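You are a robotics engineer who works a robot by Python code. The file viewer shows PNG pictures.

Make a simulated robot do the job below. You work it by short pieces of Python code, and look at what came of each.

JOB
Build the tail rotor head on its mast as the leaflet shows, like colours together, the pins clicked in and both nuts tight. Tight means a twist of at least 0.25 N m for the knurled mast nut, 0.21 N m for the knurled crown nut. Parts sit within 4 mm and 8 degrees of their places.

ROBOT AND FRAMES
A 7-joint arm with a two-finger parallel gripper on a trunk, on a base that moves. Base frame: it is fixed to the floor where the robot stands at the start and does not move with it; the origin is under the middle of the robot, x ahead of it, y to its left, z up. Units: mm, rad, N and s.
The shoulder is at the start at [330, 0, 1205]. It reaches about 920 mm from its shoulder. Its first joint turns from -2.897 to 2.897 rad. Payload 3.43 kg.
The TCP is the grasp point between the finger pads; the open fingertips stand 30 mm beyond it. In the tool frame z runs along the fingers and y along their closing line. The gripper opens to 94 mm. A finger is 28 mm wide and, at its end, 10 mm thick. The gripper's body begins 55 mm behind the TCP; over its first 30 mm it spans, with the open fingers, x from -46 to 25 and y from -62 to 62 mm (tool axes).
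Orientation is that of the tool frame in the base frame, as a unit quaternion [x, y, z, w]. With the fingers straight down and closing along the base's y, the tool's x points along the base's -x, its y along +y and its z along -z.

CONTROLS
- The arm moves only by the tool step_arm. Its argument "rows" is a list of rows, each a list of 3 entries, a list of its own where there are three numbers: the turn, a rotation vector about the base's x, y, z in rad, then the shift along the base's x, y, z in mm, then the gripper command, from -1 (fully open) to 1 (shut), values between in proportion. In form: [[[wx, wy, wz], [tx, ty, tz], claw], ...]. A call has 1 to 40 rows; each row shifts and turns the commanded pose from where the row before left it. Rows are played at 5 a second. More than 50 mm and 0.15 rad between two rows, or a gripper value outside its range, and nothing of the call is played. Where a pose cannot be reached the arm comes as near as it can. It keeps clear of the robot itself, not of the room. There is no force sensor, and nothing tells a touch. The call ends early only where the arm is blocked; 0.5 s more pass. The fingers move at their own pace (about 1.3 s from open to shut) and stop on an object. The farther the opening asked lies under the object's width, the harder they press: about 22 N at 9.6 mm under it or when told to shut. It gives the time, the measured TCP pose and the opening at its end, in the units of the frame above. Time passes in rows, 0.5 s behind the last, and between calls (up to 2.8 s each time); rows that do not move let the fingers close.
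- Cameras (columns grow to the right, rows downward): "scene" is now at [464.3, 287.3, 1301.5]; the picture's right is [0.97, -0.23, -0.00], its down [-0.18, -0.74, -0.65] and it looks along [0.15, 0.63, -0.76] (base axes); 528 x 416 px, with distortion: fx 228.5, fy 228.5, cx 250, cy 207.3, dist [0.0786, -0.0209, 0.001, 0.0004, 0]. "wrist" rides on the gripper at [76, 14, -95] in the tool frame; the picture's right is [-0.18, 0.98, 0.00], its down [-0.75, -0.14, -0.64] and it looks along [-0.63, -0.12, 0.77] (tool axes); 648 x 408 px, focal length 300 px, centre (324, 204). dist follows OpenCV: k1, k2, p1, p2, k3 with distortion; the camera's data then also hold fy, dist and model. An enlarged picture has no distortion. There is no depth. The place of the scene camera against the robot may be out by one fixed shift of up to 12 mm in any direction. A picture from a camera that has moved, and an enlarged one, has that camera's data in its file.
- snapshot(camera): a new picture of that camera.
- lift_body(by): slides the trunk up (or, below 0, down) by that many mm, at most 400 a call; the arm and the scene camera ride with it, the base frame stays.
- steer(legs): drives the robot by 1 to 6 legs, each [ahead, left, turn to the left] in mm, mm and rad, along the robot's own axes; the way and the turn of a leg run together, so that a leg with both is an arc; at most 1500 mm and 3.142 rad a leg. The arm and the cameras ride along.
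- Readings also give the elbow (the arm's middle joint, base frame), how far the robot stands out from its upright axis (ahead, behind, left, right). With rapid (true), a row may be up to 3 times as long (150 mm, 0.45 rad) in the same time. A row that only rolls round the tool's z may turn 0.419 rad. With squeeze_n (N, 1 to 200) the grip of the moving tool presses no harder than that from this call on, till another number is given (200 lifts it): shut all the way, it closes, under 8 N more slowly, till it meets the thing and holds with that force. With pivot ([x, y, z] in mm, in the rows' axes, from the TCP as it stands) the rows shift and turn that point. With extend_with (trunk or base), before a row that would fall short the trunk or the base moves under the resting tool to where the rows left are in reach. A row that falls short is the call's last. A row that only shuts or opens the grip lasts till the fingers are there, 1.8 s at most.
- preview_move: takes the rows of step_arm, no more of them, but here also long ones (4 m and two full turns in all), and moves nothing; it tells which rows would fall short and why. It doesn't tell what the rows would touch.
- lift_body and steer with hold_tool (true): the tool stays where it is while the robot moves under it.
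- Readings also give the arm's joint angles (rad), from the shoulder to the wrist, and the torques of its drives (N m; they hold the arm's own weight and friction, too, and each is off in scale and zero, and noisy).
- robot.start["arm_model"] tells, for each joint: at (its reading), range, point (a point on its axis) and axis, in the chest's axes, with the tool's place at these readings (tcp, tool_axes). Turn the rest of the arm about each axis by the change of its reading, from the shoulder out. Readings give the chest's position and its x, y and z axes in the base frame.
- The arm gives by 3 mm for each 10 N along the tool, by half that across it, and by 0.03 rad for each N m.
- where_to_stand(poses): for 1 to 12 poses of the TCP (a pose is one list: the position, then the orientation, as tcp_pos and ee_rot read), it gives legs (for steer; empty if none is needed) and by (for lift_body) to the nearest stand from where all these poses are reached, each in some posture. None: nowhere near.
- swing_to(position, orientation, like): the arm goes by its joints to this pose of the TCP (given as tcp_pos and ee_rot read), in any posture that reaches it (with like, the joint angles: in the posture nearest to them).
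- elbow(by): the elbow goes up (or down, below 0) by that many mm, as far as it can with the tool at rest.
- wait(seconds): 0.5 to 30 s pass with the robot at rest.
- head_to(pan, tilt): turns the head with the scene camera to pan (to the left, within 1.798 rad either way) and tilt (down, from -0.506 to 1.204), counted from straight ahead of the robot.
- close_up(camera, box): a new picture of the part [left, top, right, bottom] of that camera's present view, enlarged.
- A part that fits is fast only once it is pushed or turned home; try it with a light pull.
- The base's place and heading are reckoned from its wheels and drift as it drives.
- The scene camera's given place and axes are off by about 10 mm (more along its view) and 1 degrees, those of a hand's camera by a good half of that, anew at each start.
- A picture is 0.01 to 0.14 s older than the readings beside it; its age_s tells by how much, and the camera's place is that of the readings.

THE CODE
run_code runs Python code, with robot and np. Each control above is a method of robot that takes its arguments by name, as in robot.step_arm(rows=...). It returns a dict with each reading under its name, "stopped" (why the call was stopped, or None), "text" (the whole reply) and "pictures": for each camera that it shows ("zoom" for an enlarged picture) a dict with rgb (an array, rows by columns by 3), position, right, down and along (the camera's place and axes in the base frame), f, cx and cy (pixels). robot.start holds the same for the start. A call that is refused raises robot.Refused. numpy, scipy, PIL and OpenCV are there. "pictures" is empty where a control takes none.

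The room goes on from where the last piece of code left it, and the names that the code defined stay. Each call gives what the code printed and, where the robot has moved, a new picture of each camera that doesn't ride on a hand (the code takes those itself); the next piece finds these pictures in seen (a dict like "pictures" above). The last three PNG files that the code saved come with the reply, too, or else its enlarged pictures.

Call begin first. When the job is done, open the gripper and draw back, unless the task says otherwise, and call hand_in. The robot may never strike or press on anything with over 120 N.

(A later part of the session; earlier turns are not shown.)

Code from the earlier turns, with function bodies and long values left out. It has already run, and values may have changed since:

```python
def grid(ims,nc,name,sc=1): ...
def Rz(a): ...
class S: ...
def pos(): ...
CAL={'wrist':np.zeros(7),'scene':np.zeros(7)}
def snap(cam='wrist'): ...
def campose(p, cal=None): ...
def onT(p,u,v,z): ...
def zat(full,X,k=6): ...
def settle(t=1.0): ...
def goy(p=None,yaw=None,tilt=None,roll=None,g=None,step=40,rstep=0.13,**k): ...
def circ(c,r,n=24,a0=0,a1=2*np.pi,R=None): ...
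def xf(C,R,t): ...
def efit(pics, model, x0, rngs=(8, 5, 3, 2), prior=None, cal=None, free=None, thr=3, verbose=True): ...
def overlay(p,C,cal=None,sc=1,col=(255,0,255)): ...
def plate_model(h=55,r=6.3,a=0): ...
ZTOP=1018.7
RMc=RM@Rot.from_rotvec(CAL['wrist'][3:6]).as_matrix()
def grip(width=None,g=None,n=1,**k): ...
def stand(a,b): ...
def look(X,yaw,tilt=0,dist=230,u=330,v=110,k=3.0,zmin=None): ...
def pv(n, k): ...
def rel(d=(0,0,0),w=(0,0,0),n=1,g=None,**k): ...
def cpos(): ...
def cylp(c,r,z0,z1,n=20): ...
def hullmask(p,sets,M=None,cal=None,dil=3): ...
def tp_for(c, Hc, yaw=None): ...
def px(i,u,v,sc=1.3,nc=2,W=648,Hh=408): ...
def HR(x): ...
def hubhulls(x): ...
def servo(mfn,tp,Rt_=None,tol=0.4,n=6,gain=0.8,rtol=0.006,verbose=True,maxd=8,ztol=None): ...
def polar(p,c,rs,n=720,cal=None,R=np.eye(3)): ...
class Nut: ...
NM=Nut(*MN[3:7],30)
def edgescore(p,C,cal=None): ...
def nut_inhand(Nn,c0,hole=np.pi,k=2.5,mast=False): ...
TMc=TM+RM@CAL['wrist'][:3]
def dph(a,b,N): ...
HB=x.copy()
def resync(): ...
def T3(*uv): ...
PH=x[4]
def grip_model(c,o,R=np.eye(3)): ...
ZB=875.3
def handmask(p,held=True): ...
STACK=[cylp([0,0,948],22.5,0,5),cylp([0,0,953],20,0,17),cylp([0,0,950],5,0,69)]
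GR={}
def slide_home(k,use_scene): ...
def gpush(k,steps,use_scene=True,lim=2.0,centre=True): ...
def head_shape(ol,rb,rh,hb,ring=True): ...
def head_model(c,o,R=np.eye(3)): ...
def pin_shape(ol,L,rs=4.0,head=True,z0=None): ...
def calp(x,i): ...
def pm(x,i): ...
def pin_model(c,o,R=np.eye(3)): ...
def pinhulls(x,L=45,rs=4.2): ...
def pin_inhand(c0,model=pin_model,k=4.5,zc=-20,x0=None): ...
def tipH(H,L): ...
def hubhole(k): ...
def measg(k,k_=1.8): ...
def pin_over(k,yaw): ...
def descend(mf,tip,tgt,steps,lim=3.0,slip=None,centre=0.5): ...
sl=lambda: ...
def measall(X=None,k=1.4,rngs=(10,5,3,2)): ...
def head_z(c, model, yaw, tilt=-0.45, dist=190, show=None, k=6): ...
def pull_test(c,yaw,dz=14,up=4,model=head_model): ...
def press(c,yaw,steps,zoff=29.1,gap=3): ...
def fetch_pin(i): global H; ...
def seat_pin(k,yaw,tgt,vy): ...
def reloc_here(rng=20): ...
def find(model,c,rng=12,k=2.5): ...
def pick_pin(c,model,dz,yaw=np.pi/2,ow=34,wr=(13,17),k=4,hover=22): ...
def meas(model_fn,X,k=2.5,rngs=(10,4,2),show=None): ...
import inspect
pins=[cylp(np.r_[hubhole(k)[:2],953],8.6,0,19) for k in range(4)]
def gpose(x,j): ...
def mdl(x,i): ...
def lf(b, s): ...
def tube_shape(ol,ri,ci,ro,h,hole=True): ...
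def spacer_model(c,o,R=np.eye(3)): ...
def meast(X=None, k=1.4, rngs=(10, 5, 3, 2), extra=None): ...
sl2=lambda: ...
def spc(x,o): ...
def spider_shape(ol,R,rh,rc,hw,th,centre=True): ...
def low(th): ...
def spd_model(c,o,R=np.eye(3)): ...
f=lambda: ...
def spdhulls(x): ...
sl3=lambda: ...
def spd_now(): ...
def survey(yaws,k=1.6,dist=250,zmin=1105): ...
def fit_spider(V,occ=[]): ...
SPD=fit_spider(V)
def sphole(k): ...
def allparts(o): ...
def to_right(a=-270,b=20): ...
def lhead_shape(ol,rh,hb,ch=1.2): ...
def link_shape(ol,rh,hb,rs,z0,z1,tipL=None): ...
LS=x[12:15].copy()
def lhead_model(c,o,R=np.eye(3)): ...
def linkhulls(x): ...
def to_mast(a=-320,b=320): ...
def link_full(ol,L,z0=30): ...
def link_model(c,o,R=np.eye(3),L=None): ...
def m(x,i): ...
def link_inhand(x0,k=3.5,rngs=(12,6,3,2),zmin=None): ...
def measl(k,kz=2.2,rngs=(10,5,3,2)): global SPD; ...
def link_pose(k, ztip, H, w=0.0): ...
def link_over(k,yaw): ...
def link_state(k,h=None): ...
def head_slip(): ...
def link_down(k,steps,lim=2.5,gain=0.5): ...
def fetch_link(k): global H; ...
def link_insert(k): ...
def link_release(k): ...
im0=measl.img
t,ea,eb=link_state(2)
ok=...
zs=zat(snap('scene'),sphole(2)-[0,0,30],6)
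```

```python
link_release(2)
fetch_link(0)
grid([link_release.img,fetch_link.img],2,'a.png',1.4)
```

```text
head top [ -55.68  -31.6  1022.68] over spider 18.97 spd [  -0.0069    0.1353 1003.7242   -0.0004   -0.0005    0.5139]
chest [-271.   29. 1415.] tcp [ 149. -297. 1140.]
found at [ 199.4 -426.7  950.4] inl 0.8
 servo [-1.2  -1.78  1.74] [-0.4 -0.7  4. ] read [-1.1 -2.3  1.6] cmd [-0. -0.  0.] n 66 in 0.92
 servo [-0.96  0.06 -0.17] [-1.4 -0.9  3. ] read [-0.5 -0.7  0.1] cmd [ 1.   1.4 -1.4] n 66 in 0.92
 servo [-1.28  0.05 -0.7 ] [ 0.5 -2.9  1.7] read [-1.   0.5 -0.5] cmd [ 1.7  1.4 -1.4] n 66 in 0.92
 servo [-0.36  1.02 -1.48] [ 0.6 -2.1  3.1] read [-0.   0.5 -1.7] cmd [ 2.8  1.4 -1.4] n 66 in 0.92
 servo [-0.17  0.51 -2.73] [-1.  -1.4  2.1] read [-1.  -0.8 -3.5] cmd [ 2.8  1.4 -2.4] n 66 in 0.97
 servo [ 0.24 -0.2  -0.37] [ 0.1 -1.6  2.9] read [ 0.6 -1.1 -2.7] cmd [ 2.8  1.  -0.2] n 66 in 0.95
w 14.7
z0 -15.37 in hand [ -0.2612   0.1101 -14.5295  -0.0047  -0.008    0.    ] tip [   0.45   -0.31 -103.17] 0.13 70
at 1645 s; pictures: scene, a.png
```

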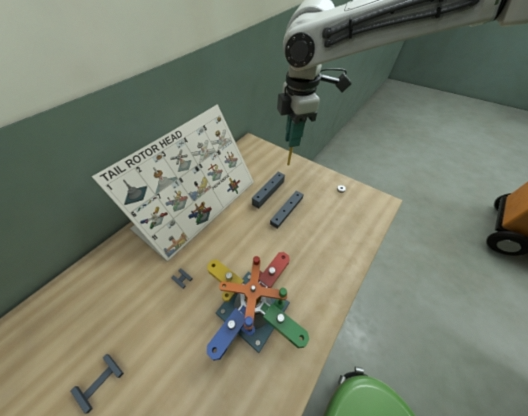

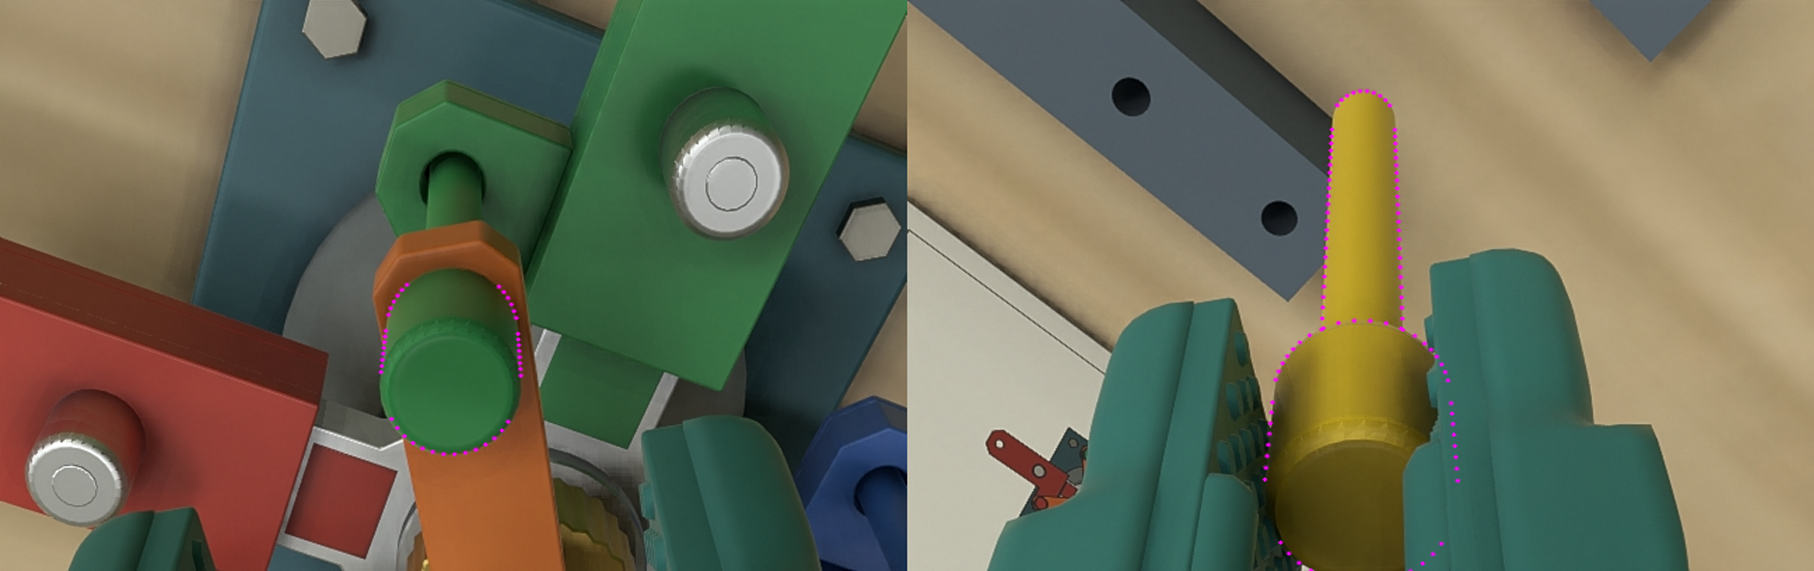

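```python
to_mast(-325,330)
assert goy([50,30,1160],-2.0)
link_over(0,-2.0);im0=measl.img
t,ea,eb=link_state(0)
if np.abs(ea[:2]).max()<1.0: ok=link_insert(0);print(ok)
zs=zat(snap('scene'),sphole(0)-[0,0,30],6)
grid([im0,measl.img,zs['rgb']],3,'a.png',1)
```

```text
chest [-323.  322. 1410.] tcp [  10.   12. 1166.]
fit n 304 / 596 med 0.32 inl 0.78
reloc [ 1.376 -7.01  -0.009]
 inl 0.78
 servo [-0.47 -1.2   0.95] [ 8.1 14.3  3.6] read [ 2.7 -0.5  1.1] cmd [ 2. -1. -0.] n 286 in 0.98
 servo [0.14 0.02 0.15] [ 2.5 -0.8 -3.1] read [1.3 0.9 1.7] cmd [ 2.4  0.  -0. ] n 290 in 0.96
 servo [-0.64  0.54  0.42] [ 2.3 -1.1 -3.1] read [0.8 0.9 0.2] cmd [ 2.1  0.3 -0.2] n 270 in 0.97
 servo [-0.28 -0.03 -0.1 ] [ 1.9 -1.6 -3. ] read [2.2 0.1 0.3] cmd [ 2.6 -0.1 -0.2] n 268 in 0.98
  tip z 1006.6 off spider [ 0.01 -0.14] off horn [ 0.75 -0.73] spd [   0.49    0.23 1003.7 ] [-2.  4.] 29.43 tau [ 0.4 21.2  8.7 -1.6 -1.  -0.   0.1] inl 0.97
  tip z 1006.6 off spider [ 0.01 -0.14] off horn [ 0.75 -0.73] spd [   0.48    0.23 1003.7 ] [-2.  4.] 29.43 tau [ 0.4 21.2  8.7 -1.6 -1.  -0.   0.1] inl 0.97
  tip z 1006.6 off spider [ 0.01 -0.14] off horn [ 0.75 -0.72] spd [   0.49    0.23 1003.7 ] [-2.  4.] 29.44 tau [ 0.4 21.2  8.7 -1.6 -1.  -0.   0.1] inl 0.98
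  tip z 1004.3 off spider [-0.09 -0.63] off horn [ 0.55 -1.33] spd [   0.32    0.31 1003.68] [-2.  2.] 29.27 tau [ 0.4 21.3  8.4 -1.4 -1.1  0.2 -0. ] inl 0.98
  tip z 1002.2 off spider [0.67 0.26] off horn [ 1.32 -0.55] spd [   0.26    0.31 1003.68] [-2.  1.] 29.14 tau [ 0.1 21.6  8.4 -1.3 -1.1 -0.1  0.1] inl 0.98
  tip z 998.5 off spider [-0.25  0.09] off horn [-0.21 -0.51] spd [  -0.11    0.01 1003.71] [-2.  2.] 29.65 tau [ 0.7 22.3  8.5 -1.2 -1.  -0.2  0. ] inl 0.96
  tip z 994.7 off spider [-0.06  0.03] off horn [ 0.17 -1.06] spd [  -0.13   -0.07 1003.72] [-1.  2.] 29.26 tau [-0.1 21.   8.  -1.8 -1.1  0.1  0. ] inl 0.98
  tip z 985.3 off spider [0.46 0.24] off horn [ 0.57 -0.73] spd [  -0.17   -0.08 1003.72] [-1.  2.] 29.31 tau [ 0.2 21.9  8.6 -1.6 -1.1  0.1 -0. ] inl 0.96
  tip z 975.9 off spider [-0.11  0.12] off horn [-0.17 -0.97] spd [  -0.36   -0.15 1003.74] [-1.  2.] 29.32 tau [ 0.  21.4  8.7 -1.5 -1.1  0.1  0. ] inl 0.98
  tip z 965.5 off spider [0.39 0.64] off horn [ 0.27 -0.21] spd [  -0.24   -0.25 1003.74] [0. 2.] 29.65 tau [ 1.  22.3  8.8 -0.8 -0.9 -0.1 -0. ] inl 0.99
  tip z 955.9 off spider [-0.07  1.06] off horn [ 0.04 -0.21] spd [  -0.2    -0.35 1003.74] [2. 2.] 29.32 tau [ 0.4 21.3  8.4 -1.  -1.   0.1  0. ] inl 1.00
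  tip z 949.4 off spider [-0.26  1.33] off horn [-0.29  0.42] spd [  -0.18   -0.33 1003.74] [2. 2.] 29.64 tau [ 0.4 21.6  8.5 -0.7 -1.   0.1  0.1] inl 0.99
  lag -0.1 slip -0.02
  tip z 949.4 off spider [-0.25  1.33] off horn [-0.28  0.42] spd [  -0.18   -0.33 1003.74] [2. 2.] 29.65 tau [ 0.4 21.6  8.5 -0.7 -1.   0.1  0.1] inl 0.99
  tip z 949.4 off spider [-0.25  1.32] off horn [-0.28  0.42] spd [  -0.18   -0.32 1003.74] [2. 2.] 29.66 tau [ 0.4 21.6  8.5 -0.7 -1.   0.1  0.1] inl 0.99
  tip z 947.8 off spider [-0.15 -0.11] off horn [-0.26 -0.83] spd [  -0.32   -0.05 1003.74] [-2.  2.] 29.64 tau [ 1.6 21.5  8.3 -0.7 -1.  -0.1  0.1] inl 0.99
  tip z 945.0 off spider [0.57 0.33] off horn [0.03 0.29] spd [  -0.28   -0.12 1003.74] [-1.  2.] 30.32 tau [ 0.  22.   7.8 -1.1 -1.1 -0.2  0. ] inl 0.99
  tip z 944.0 off spider [-0.01 -0.15] off horn [-0.32 -0.6 ] spd [  -0.24   -0.17 1003.74] [-0.  2.] 30.00 tau [ 1.1 21.2  8.5 -1.3 -1.   0.   0. ] inl 1.00
  tip z 940.8 off spider [-0.15  0.11] off horn [-0.59 -0.12] spd [  -0.35   -0.09 1003.75] [-1.  2.] 30.17 tau [ 0.8 21.9  8.3 -0.4 -1.   0.1  0.1] inl 1.00
  tip z 938.0 off spider [0.78 0.52] off horn [0.28 0.37] spd [  -0.29   -0.17 1003.75] [-0.  2.] 30.26 tau [-0.1 21.7  8.2 -1.  -1.   0.1 -0. ] inl 0.99
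  tip z 935.2 off spider [ 0.24 -0.11] off horn [-0.18 -0.29] spd [  -0.29   -0.11 1003.74] [-1.  2.] 30.21 tau [ 0.4 21.8  8.4 -0.9 -1.   0.1  0.1] inl 0.99
  tip z 933.9 off spider [ 0.42 -0.19] off horn [ 0.23 -0.57] spd [  -0.18   -0.1  1003.74] [-1.  4.] 29.95 tau [-0.2 21.2  7.7 -1.1 -1.   0.   0. ] inl 0.99
  lag 0.3 slip 0.05
True
at 1675 s; pictures: scene, a.png
```

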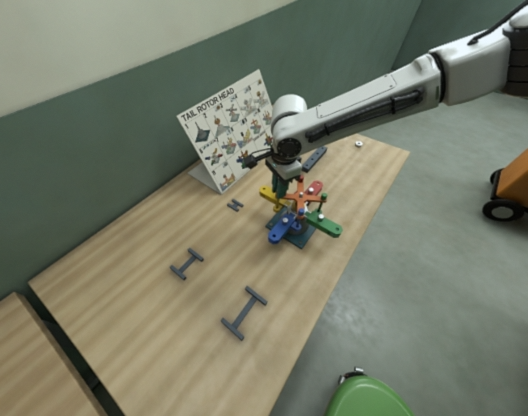

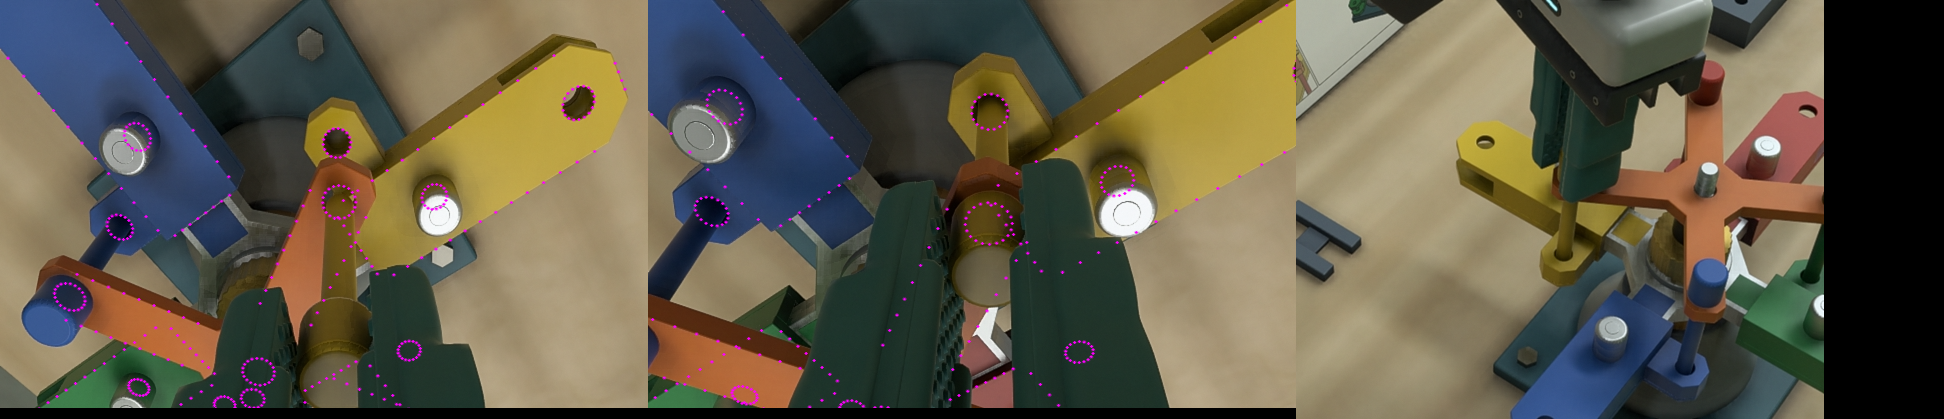

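```python
link_release(0)
goy([20,10,1130])
V=survey((-1.8,-0.25,1.3,2.8),k=1.6,zmin=1115)
SPD=fit_spider(V,S.links[::2]);print(SPD.round(4),np.degrees(SPD[5]))
def link_heights(V):
    zs=[v[1] for v in V];out=[]
    for k in range(4):
        c=sphole(k)+[0,0,18.3];m=lambda x,i:xf(lhead_shape(campose(zs[i],fit_spider.cal[i])[0]-x,*LS[:2]),np.eye(3),x)
        x=efit(zs,m,c,rngs=(5,3,2),cal=lambda x,i:fit_spider.cal[i],thr=1,verbose=False);print('link',k,x.round(2),'rel hole',(x-sphole(k)).round(2),np.median(np.abs(efit.r)).round(2));out.append(x)
    return out
LH=link_heights(V)
grid([v[1]['rgb'] for v in V],2,'a.png',1.4)
```

```text
head top [  55.53   31.78 1023.73] over spider 20.05 spd [  -0.4109   -0.1368 1003.724    -0.        0.0008    0.5204]
fit n 1733 / 4144 med 0.17 inl 0.96
[  -0.5048   -0.2514 1003.5894    0.0018   -0.0009    0.5222] 29.921599478106184
link 0 [  55.08   31.12 1021.79] rel hole [ 0.06 -0.58 18.1 ] 0.21
link 1 [ -32.04   55.78 1021.83] rel hole [ 0.41  0.51 18.17] 0.27
link 2 [ -55.73  -31.83 1021.98] rel hole [ 0.29  0.37 18.5 ] 0.25
link 3 [  31.69  -55.29 1022.06] rel hole [ 0.25  0.48 18.53] 0.29
at 1692 s; pictures: scene, a.png
```

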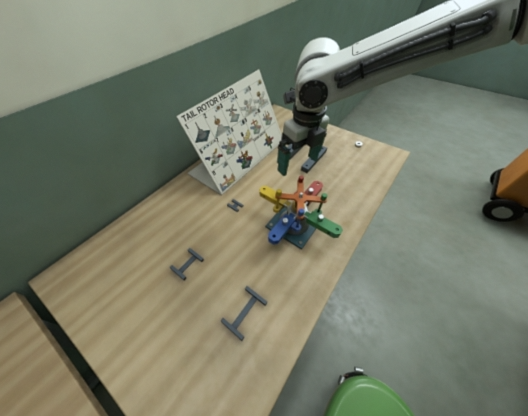

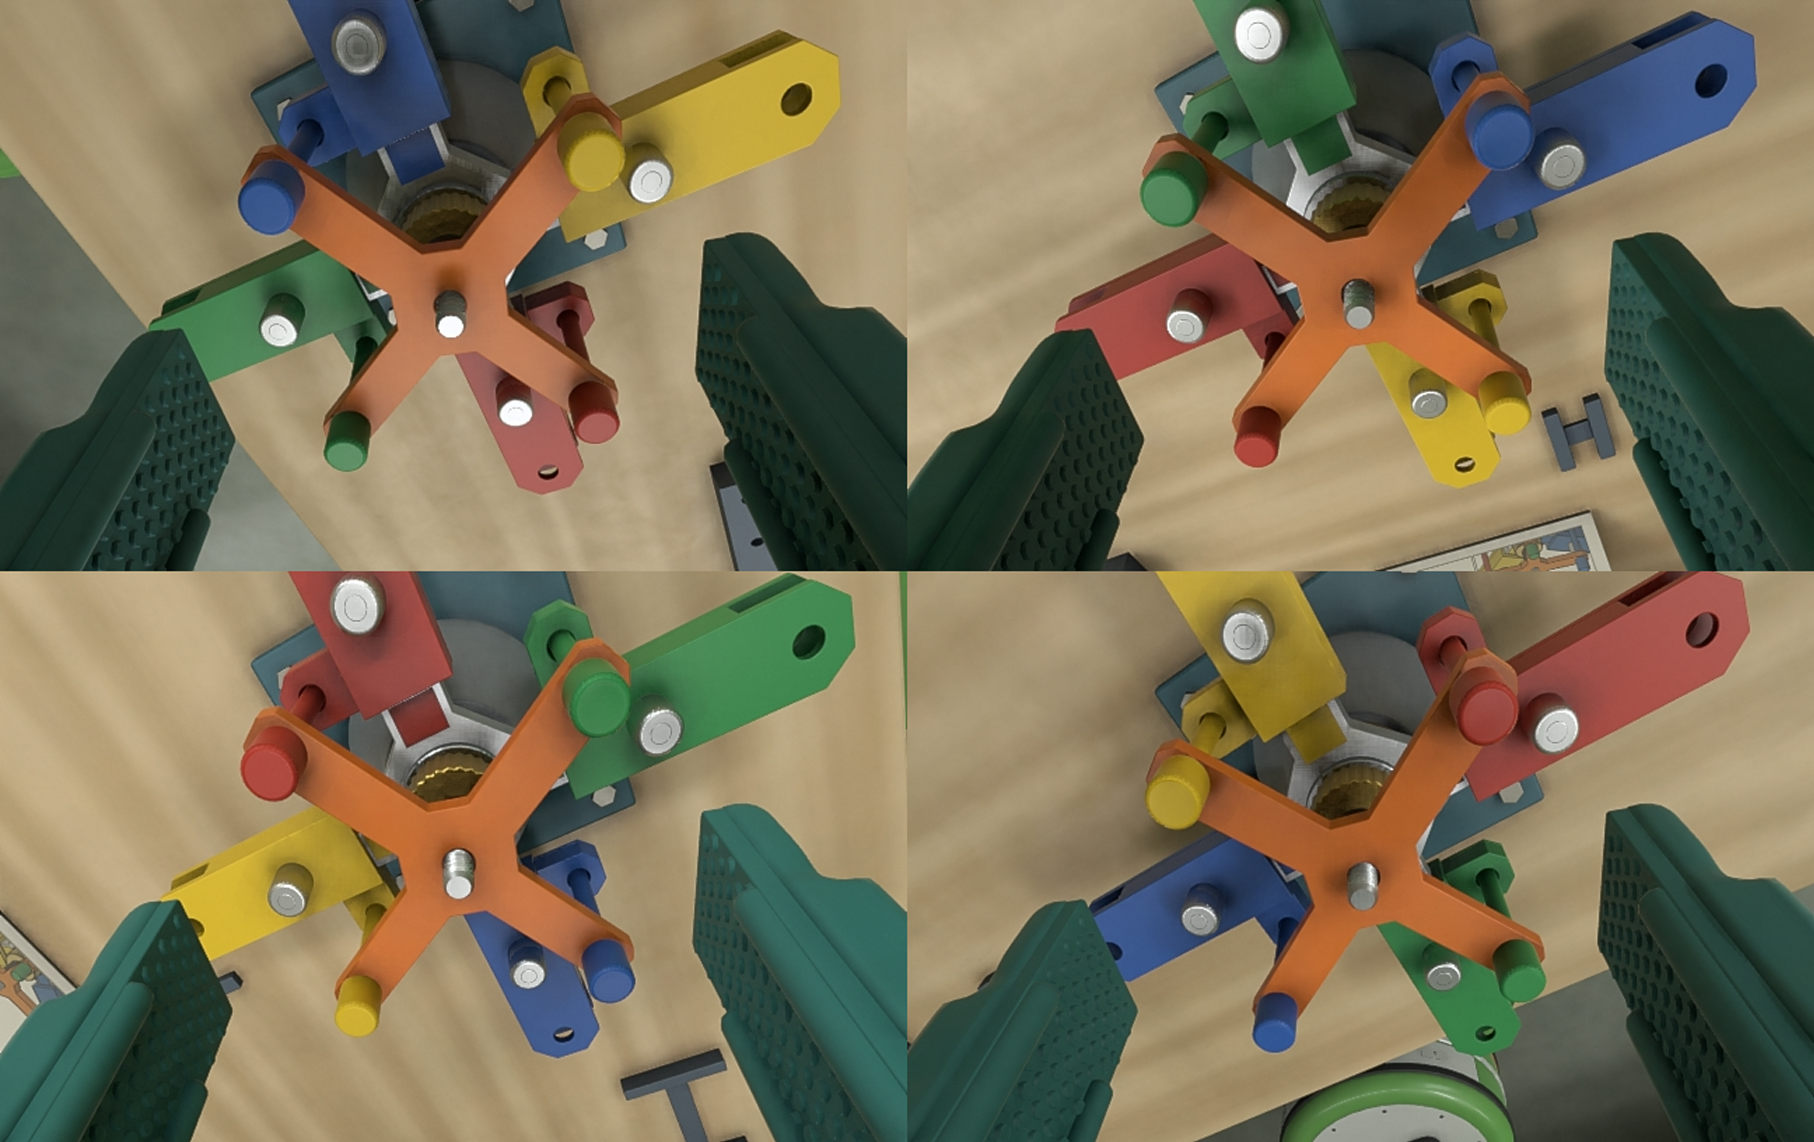

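```python
sc=snap('scene')
for uv in [(500,222),(483,212),(527,205)]: print(onT(sc,*uv,0).round())
print({k:v for k,v in S.r.items() if k not in('pictures','text')})
to_right(-280,-50)
goy([0,-500,1060],1.0,0,0)
c=np.array([-3,-535,872.])
pics=[];ims=[]
for yaw in (0.0,1.0,2.0,2.9):
    w,z=look(c,yaw,0,180,330,120,k=4.5,zmin=950);pics.append(z);ims.append(z['rgb']);print(pos().round(),S.ok)
grid(ims,2,'a.png',1.4)
```

```text
[-1001. -1520.     0.]
[ -895. -1557.     0.]
[-1141. -1832.     0.]
{'stopped': None, 'time_s': 1691.5, 'tcp_pos': [344.2, 834.4, 1123.9], 'ee_rot': [0.997, -0.078, 0.001, 0.003], 'width': 93.8, 'joint angles': [1.517, 1.778, -2.0, 1.99, 1.592, -1.1, -2.382], 'joint torques': [0.22, 22.31, 8.11, -2.15, -0.97, -0.04, 0.03], 'elbow': [42.1, 753.6, 1477.5], 'trunk travel left (down, up)': [-612.0, -2.0], 'robot x, y, heading': [-399.1, 1045.6, 0.176], 'stands out': [789.0, 450.0, 334.0, 437.0], 'chest position': [-74.3, 1102.4, 1417.4], 'chest axes': [[0.9839, 0.1788, -0.0002], [-0.1788, 0.9839, 0.0001], [0.0002, -0.0001, 1.0]], 'head pan, tilt': [-0.899, 0.899]}
chest [-276.  -35. 1416.] tcp [ 150. -360. 1141.]
[  -9. -538.  953.] True
[  -5. -544.  952.] True
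[   2. -542.  952.] True
[   2. -538.  953.] True
at 1714 s; pictures: scene, a.png
```

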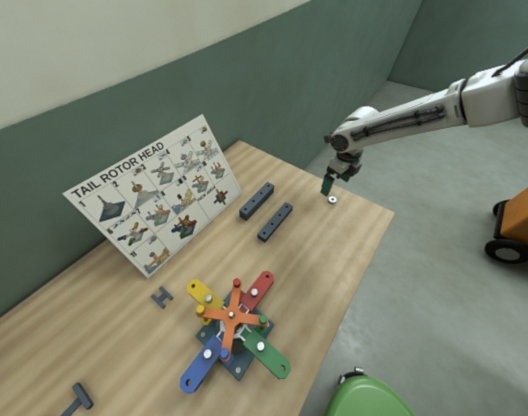

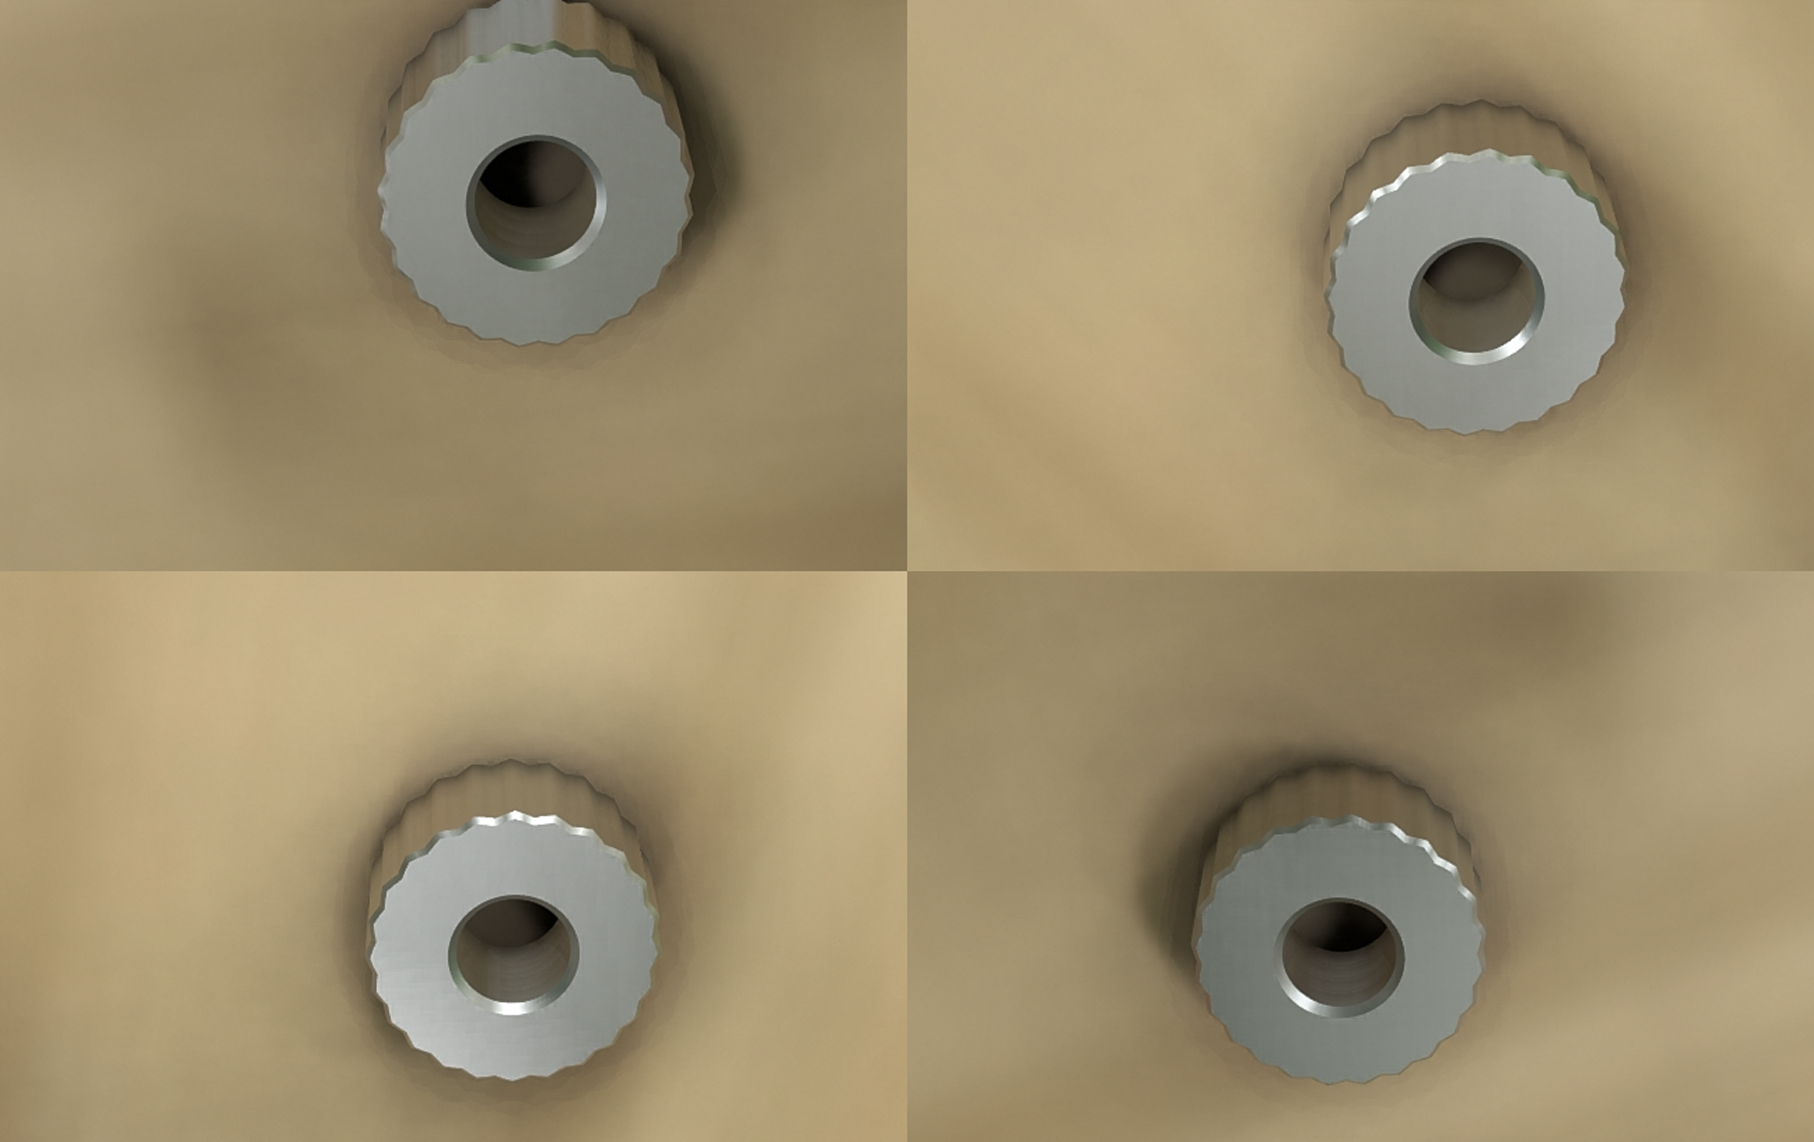

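```python
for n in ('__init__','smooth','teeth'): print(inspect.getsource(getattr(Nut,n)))
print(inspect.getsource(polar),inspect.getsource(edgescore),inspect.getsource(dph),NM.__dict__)
r=T3((536,203),(1477,301),(514,955),(1339,958));print(r);c0=r[0]
for i,(u,v) in enumerate([(607,203),(1545,298),(580,953),(1405,958)]): print(np.linalg.norm(onT(pics[i],*px(i,u,v,sc=1.4),c0[2])-c0).round(2),end=' ')
for i,(u,v) in enumerate([(692,210),(1624,270),(657,950),(1482,962)]): print(np.linalg.norm(onT(pics[i],*px(i,u,v,sc=1.4),c0[2])-c0).round(2),end=' ')
```

```text
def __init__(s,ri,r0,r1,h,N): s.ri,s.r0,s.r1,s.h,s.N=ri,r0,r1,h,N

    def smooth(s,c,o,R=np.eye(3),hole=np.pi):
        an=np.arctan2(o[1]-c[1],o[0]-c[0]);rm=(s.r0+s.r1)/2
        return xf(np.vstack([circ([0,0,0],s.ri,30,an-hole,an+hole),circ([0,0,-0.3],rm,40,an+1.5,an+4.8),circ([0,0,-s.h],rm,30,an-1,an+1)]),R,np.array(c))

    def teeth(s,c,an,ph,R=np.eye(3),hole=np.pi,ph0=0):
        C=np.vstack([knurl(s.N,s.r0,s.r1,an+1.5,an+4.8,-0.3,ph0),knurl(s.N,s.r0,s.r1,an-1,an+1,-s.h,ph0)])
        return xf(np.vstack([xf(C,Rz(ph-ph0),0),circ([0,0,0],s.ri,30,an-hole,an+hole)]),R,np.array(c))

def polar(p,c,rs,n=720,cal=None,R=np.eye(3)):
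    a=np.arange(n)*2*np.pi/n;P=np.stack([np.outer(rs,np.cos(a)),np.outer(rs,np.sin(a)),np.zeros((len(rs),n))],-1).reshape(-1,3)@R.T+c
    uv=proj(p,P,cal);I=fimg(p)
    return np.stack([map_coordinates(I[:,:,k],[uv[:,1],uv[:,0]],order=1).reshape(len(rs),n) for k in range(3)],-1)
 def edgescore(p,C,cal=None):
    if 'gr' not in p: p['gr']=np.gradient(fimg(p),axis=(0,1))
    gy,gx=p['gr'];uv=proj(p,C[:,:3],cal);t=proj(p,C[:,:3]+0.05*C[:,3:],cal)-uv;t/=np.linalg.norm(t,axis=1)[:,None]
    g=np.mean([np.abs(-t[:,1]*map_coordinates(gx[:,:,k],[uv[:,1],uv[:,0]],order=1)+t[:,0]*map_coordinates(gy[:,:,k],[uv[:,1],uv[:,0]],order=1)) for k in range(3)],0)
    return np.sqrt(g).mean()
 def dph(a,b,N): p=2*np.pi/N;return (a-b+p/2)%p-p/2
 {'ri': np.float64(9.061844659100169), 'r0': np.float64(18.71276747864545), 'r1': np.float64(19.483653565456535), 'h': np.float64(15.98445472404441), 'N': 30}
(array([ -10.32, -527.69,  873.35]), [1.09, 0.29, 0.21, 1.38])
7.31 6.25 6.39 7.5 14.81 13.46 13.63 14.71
at 1714 s; pictures: none, as the robot has not moved
```

```python
NC=Nut(6.2,13.5,14.0,12,22)
cal,pr=pv(4,6)
sh0=[]
for i,(u,v) in enumerate([(536,203),(1477,301),(514,955),(1339,958)]):
    d=c0-onT(pics[i],*px(i,u,v,sc=1.4),c0[2]);sh0.append((Rz(-pics[i]['Fpsi'])@pics[i]['Rg']).T@d)
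def m(x,i):
    return Nut(x[3],x[4],x[4],x[5],22).smooth(x[:3],campose(pics[i])[0])
x=efit(pics,m,np.r_[c0,6.2,13.7,12,np.concatenate(sh0)],rngs=(12,8,5),cal=cal,prior=lambda x:pr(x)*0.5,thr=1.5);print(x.round(2))
for i in range(4):
    pp=polar(pics[i],x[:3],np.linspace(x[4]-0.5,x[4]+0.3,5),cal=cal(x,i)).mean(0);sp=np.abs(np.fft.rfft(pp-pp.mean(0),axis=0)).sum(1);print(np.argsort(sp[12:60])[::-1][:3]+12)
grid([overlay(pics[i],m(x,i),cal(x,i)) for i in range(4)],2,'a.png',1.2);xs=x.copy()
```

```text
fit n 388 / 400 med 0.54 inl 0.66
[ -10.2  -527.82  873.58    6.18   13.35   13.8    -1.19    0.36   -0.69   -0.09   -0.4     0.42   -0.14   -0.3     0.27   -1.18    0.41    0.03]
[24 23 22]
[22 24 23]
[24 23 22]
[22 21 20]
at 1714 s; pictures: a.png
```

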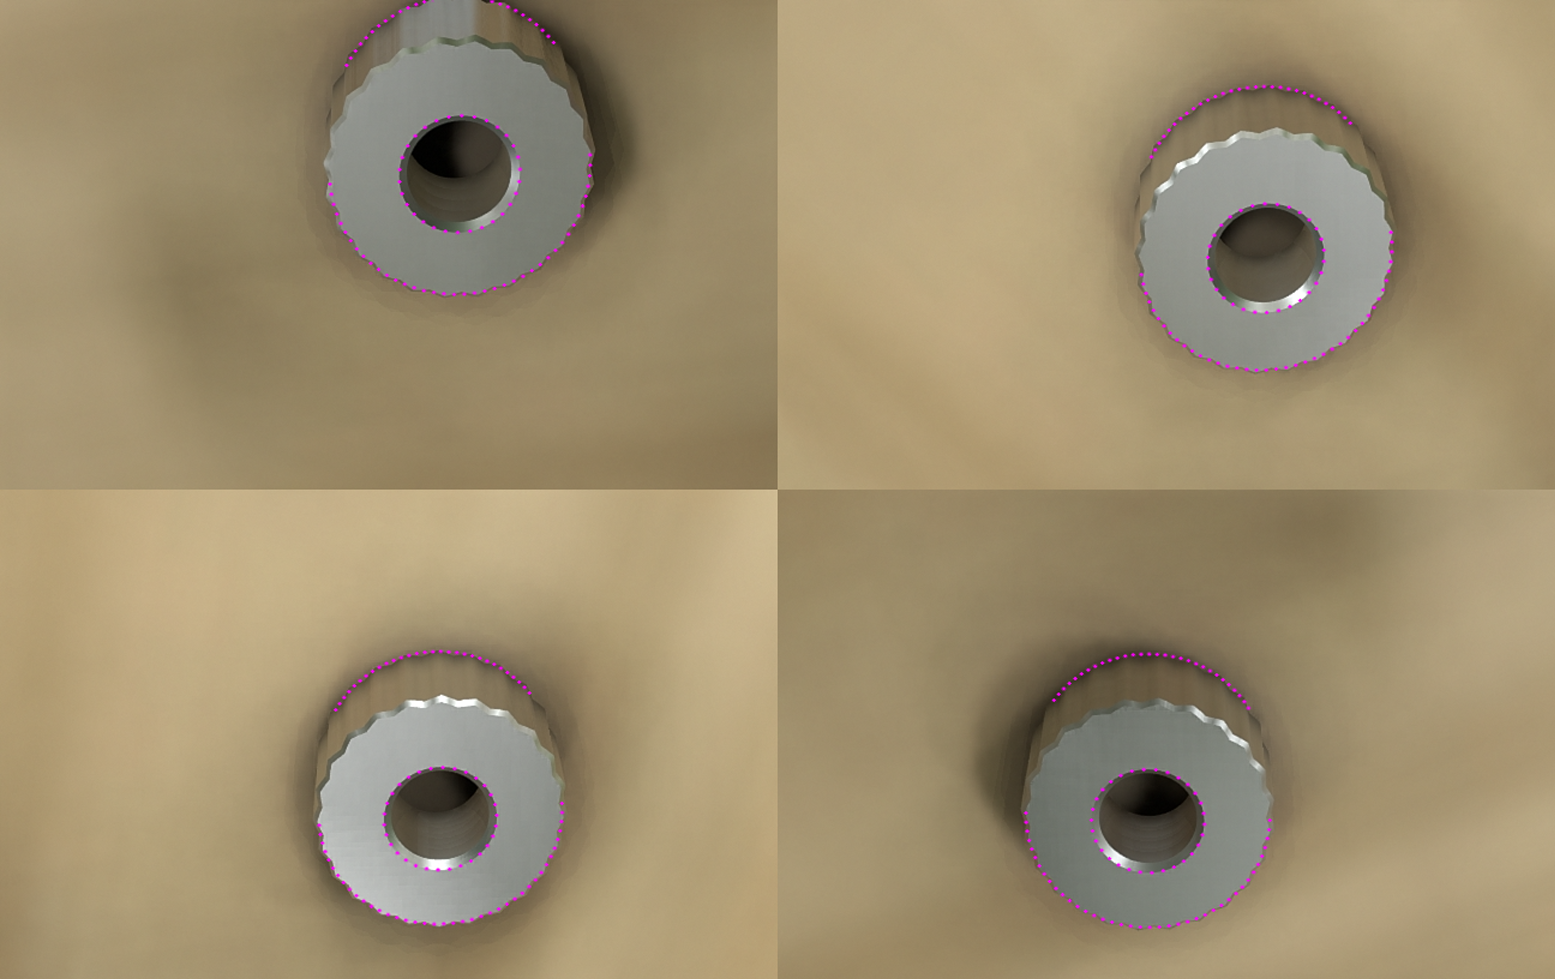

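```python
res=[]
for N in (20,21,22,23,24,25,26):
    Nn=Nut(xs[3],xs[4]-0.3,xs[4]+0.3,xs[5],N)
    for ph in np.arange(12)/12*2*np.pi/N:
        s_=np.mean([edgescore(pics[i],Nn.teeth(xs[:3],np.arctan2(*(campose(pics[i])[0]-xs[:3])[1::-1]),ph,ph0=ph,hole=0.01)[:-30],cal(xs,i)) for i in range(4)]);res.append((round(s_,3),N,round(ph,3)))
print(sorted(res)[::-1][:8]);_,N,ph=max(res)
cal,pr=pv(4,8)
def m(x,i): return Nut(x[3],x[4],x[5],x[6],N).teeth(x[:3],np.arctan2(*(campose(pics[i])[0]-xs[:3])[1::-1]),x[7],ph0=ph)
x=efit(pics,m,np.r_[xs[:4],xs[4]-0.3,xs[4]+0.3,xs[5],ph,xs[6:]],rngs=(4,3,2),cal=cal,prior=lambda x:pr(x)*0.5,thr=1.5);print(x.round(2))
NC=Nut(*x[3:7],N);cn=x[:3].copy()
grid([overlay(pics[i],m(x,i),cal(x,i)) for i in range(4)],2,'a.png',1.2)
```

```text
[(np.float64(3.122), 24, np.float64(0.0)), (np.float64(2.937), 24, np.float64(0.24)), (np.float64(2.818), 24, np.float64(0.022)), (np.float64(2.538), 24, np.float64(0.218)), (np.float64(2.496), 25, np.float64(0.063)), (np.float64(2.478), 25, np.float64(0.042)), (np.float64(2.468), 25, np.float64(0.084)), (np.float64(2.46), 24, np.float64(0.044))]
fit n 429 / 440 med 0.19 inl 0.93
[ -10.24 -527.8   873.44    6.19   13.07   13.61   13.72   -0.     -1.17    0.28   -0.82   -0.05   -0.53    0.52   -0.1    -0.48    0.64   -1.16    0.5
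   -0.56]
at 1714 s; pictures: a.png
```

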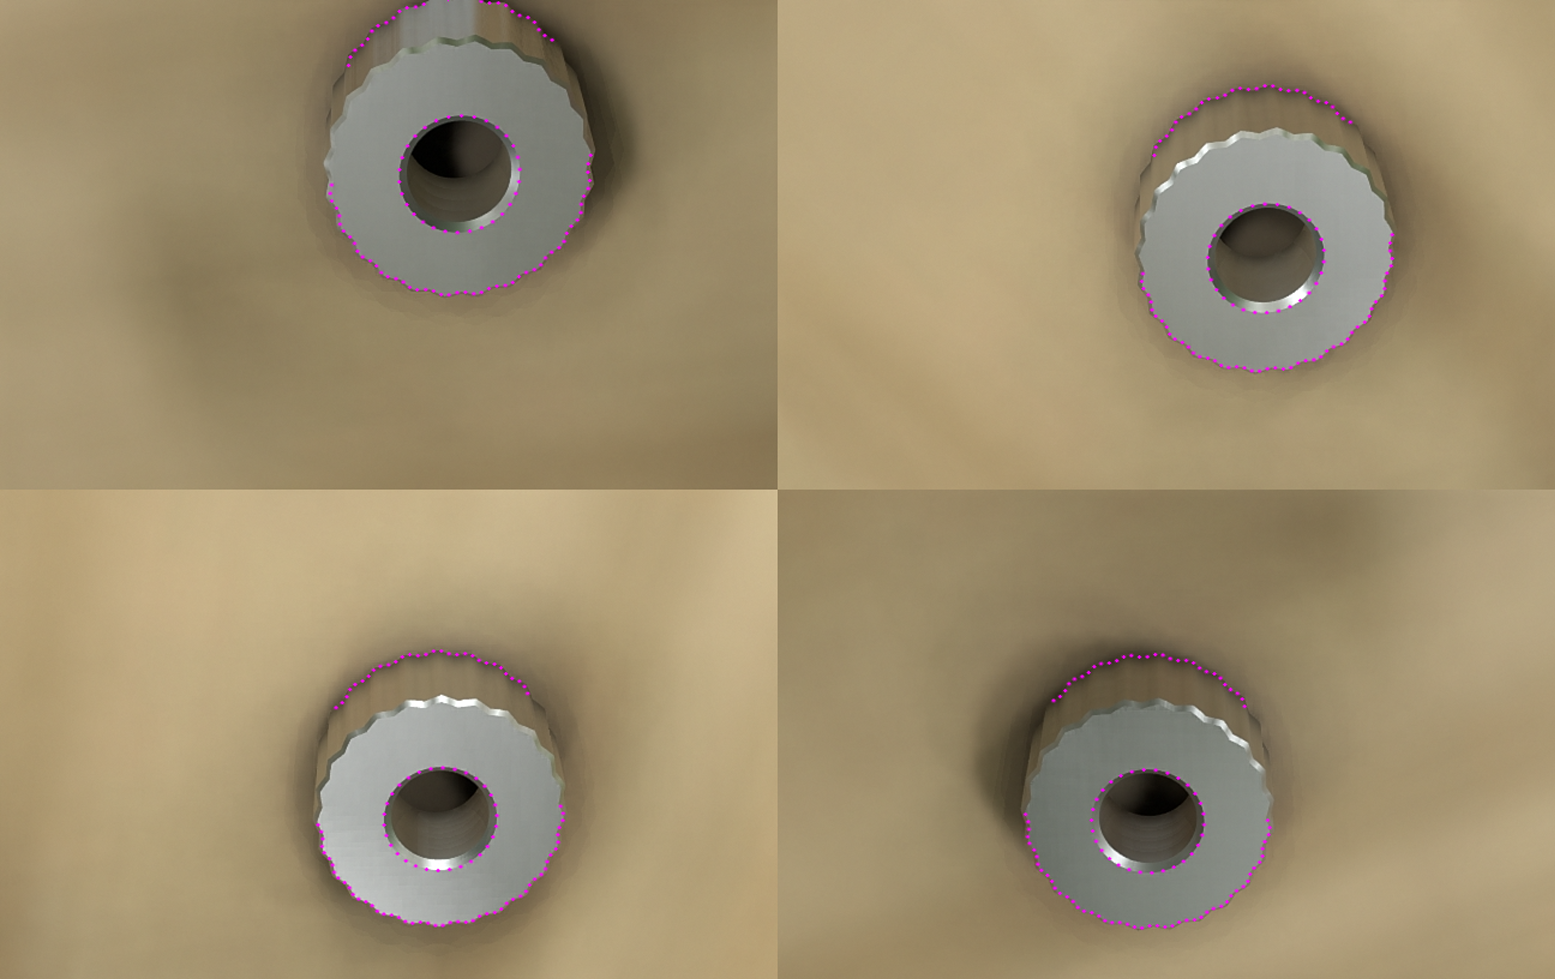

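```python
nc_model=lambda c,o,R=np.eye(3):NC.smooth(c,o,R)
goy(cn+[0,0,95],np.pi/2)
pick_pin(cn,nc_model,19.5,yaw=np.pi/2,ow=48,wr=(24,29),k=3.2,hover=20)
z0=servo.P[2]-cn[2]
rel([0,0,10],n=3);rel([0,0,40],n=3);settle(0.5)
H=nut_inhand(NC,[0,0,-z0],k=3.2);print(z0,H.round(3),np.median(np.abs(efit.r)),len(efit.r))
grid([pick_pin.a,nut_inhand.img],2,'a.png',1.4)
```

```text
found at [ -11.1 -529.2  873.2] inl 0.82
 servo [ 2.41 -0.51 -1.24] [ 3.9  1.7 -0.6] read [-0.4 -1.7 -1.6] cmd [0. 0. 0.] n 99 in 0.71
 servo [0.19 0.42 0.26] [3.3 1.1 1.2] read [-1.5  0.3  1.2] cmd [-1.9  0.4  1. ] n 100 in 0.73
 servo [ 0.09  1.33 -0.6 ] [ 3.7  3.  -0.2] read [-2.5  0.6  0.2] cmd [-1.9  0.4 -0. ] n 100 in 0.71
 servo [-0.18  0.01 -0.23] [ 4.4  2.4 -0.7] read [-1.9  0.1  0.1] cmd [-1.9 -0.6  0.5] n 100 in 0.71
w 27.0
19.73323063718192 [  0.312  -0.112 -19.796   0.006  -0.013  -0.005] 0.09184923144174045 88
at 1728 s; pictures: scene, a.png
```

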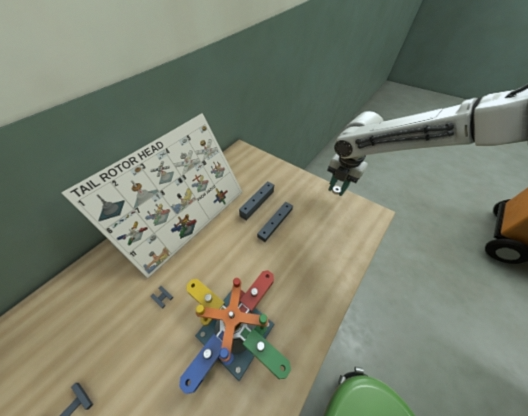

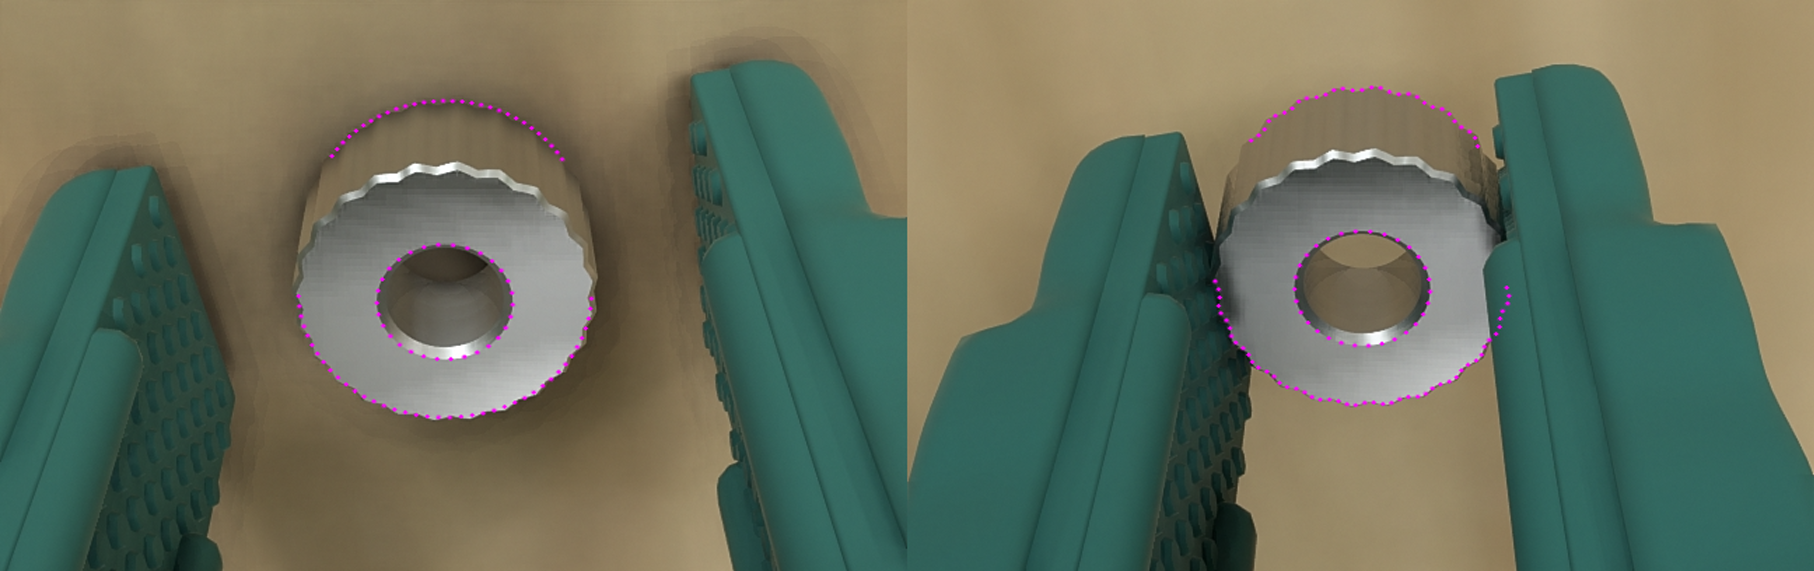

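```python
S.held=[cylp([0,0,0],14.4,-14,0)@HR(np.r_[H[:5],0]).T+H[:3]]
goy(cpos()*[1,1,0]+[0,0,1060]);goy([60,-360,1150],0.6)
stand(-325,330);assert goy([-10,10,1130],0.3,0,0);reloc_here()
def measn(kz=1.5,rngs=(10,5,3,2)):
    global SPD
    w=handmask(snap());z=handmask(zat(w,[0,0,985],kz));P_=[];K=[]
    occ=STACK+pins+spdhulls(SPD)+S.links
    for p in (z,w):
        q=dict(p);q['mask']=hullmask(p,occ+S.crown,p['mask'].copy());P_.append(q);K.append('g')
        q=dict(p);q['mask']=hullmask(p,[cylp([0,0,1004],5.6,0,15)]+S.links[::2]+S.crown,p['mask'].copy());P_.append(q);K.append('s')
    q=dict(w);q['mask']=hullmask(w,occ+S.crown+S.placed+hubhulls(HB)+[np.vstack([cylp([0,0,872],49,0,0),cylp([0,0,921],30,0,0)])],w['mask'].copy());P_.append(q);K.append('p')
    Cp=plate_model(PH,6.06,0)+[0,0,ZB,0,0,0];Cg=np.vstack([grip_model(GR[j][:3],None,HR(GR[j])) for j in GR])
    m=lambda x,i:{'g':Cg,'p':Cp}[K[i]] if K[i]!='s' else spd_model(x[:3],None,HR(x[:6]))
    cal=lambda x,i:CAL['wrist']+np.r_[x[6:12],0];s0=np.array([0,0,1003.7,0,0,SPD[5]])
    x=efit(P_,m,np.r_[SPD,np.zeros(6)],rngs=rngs,cal=cal,prior=lambda x:np.r_[(x[:6]-s0)/[.3,.3,.1,.004,.004,.03],x[6:9]/1.2,x[9:]/0.0015]*0.5,thr=1.5,verbose=False)
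    SPD=x[:6].copy();c=cal(x,0);o,R,f_=campose(z,c);Rt_=R@RMc.T
    measn.img=overlay(z,np.vstack([Cg,m(x,1),circ([0,0,ZTOP],3.75,16)]),c);measn.c=c;measn.w=w;measn.z=z;measn.x=x
    return o-Rt_@TMc,Rt_
S.crown=[];f=measn
assert goy([0,0,1100],3.2);resync()
tgt=np.array([0,0,ZTOP]);tip=H[:3]+[0,0,-13]
assert goy(tp_for(tgt+[0,0,14],tip),step=15);settle(0.5)
servo(f,tp_for(tgt+[0,0,14],tip),tol=0.6,ztol=3,n=3)
rel([0,0,servo.e[2]-11.5],n=3);settle(0.5)
servo(f,tp_for(tgt+[0,0,2.5],tip),tol=0.35,ztol=1.2,n=7,rtol=0.006)
h=nut_inhand(NC,H[:3],k=3.2);print(h.round(3),S.q)
zs=zat(snap('scene'),[0,0,1010],6)
grid([measn.img,zs['rgb'],nut_inhand.img],2,'a.png',1.4)
```

```text
chest [-322.  320. 1416.] tcp [  13.   -5. 1150.]
fit n 294 / 596 med 0.35 inl 0.73
reloc [ 0.644 -4.886 -0.009]
 inl 0.73
 servo [ 0.21 -0.49 -0.29] [-3.7  4.2  1.5] read [0.2 0.4 0.3] cmd [ 0. -0.  0.] n 317 in 0.97
 servo [ 0.16 -0.24 -1.08] [-4.2  4.6  1.8] read [-0.2  0.2 -0.6] cmd [ 0.  -0.   0.3] n 301 in 0.98
[  0.169  -0.147 -19.148   0.011   0.006   0.26 ] [ 1.548  1.703 -2.161  2.058  1.401 -0.984 -2.683]
at 1746 s; pictures: scene, a.png
```

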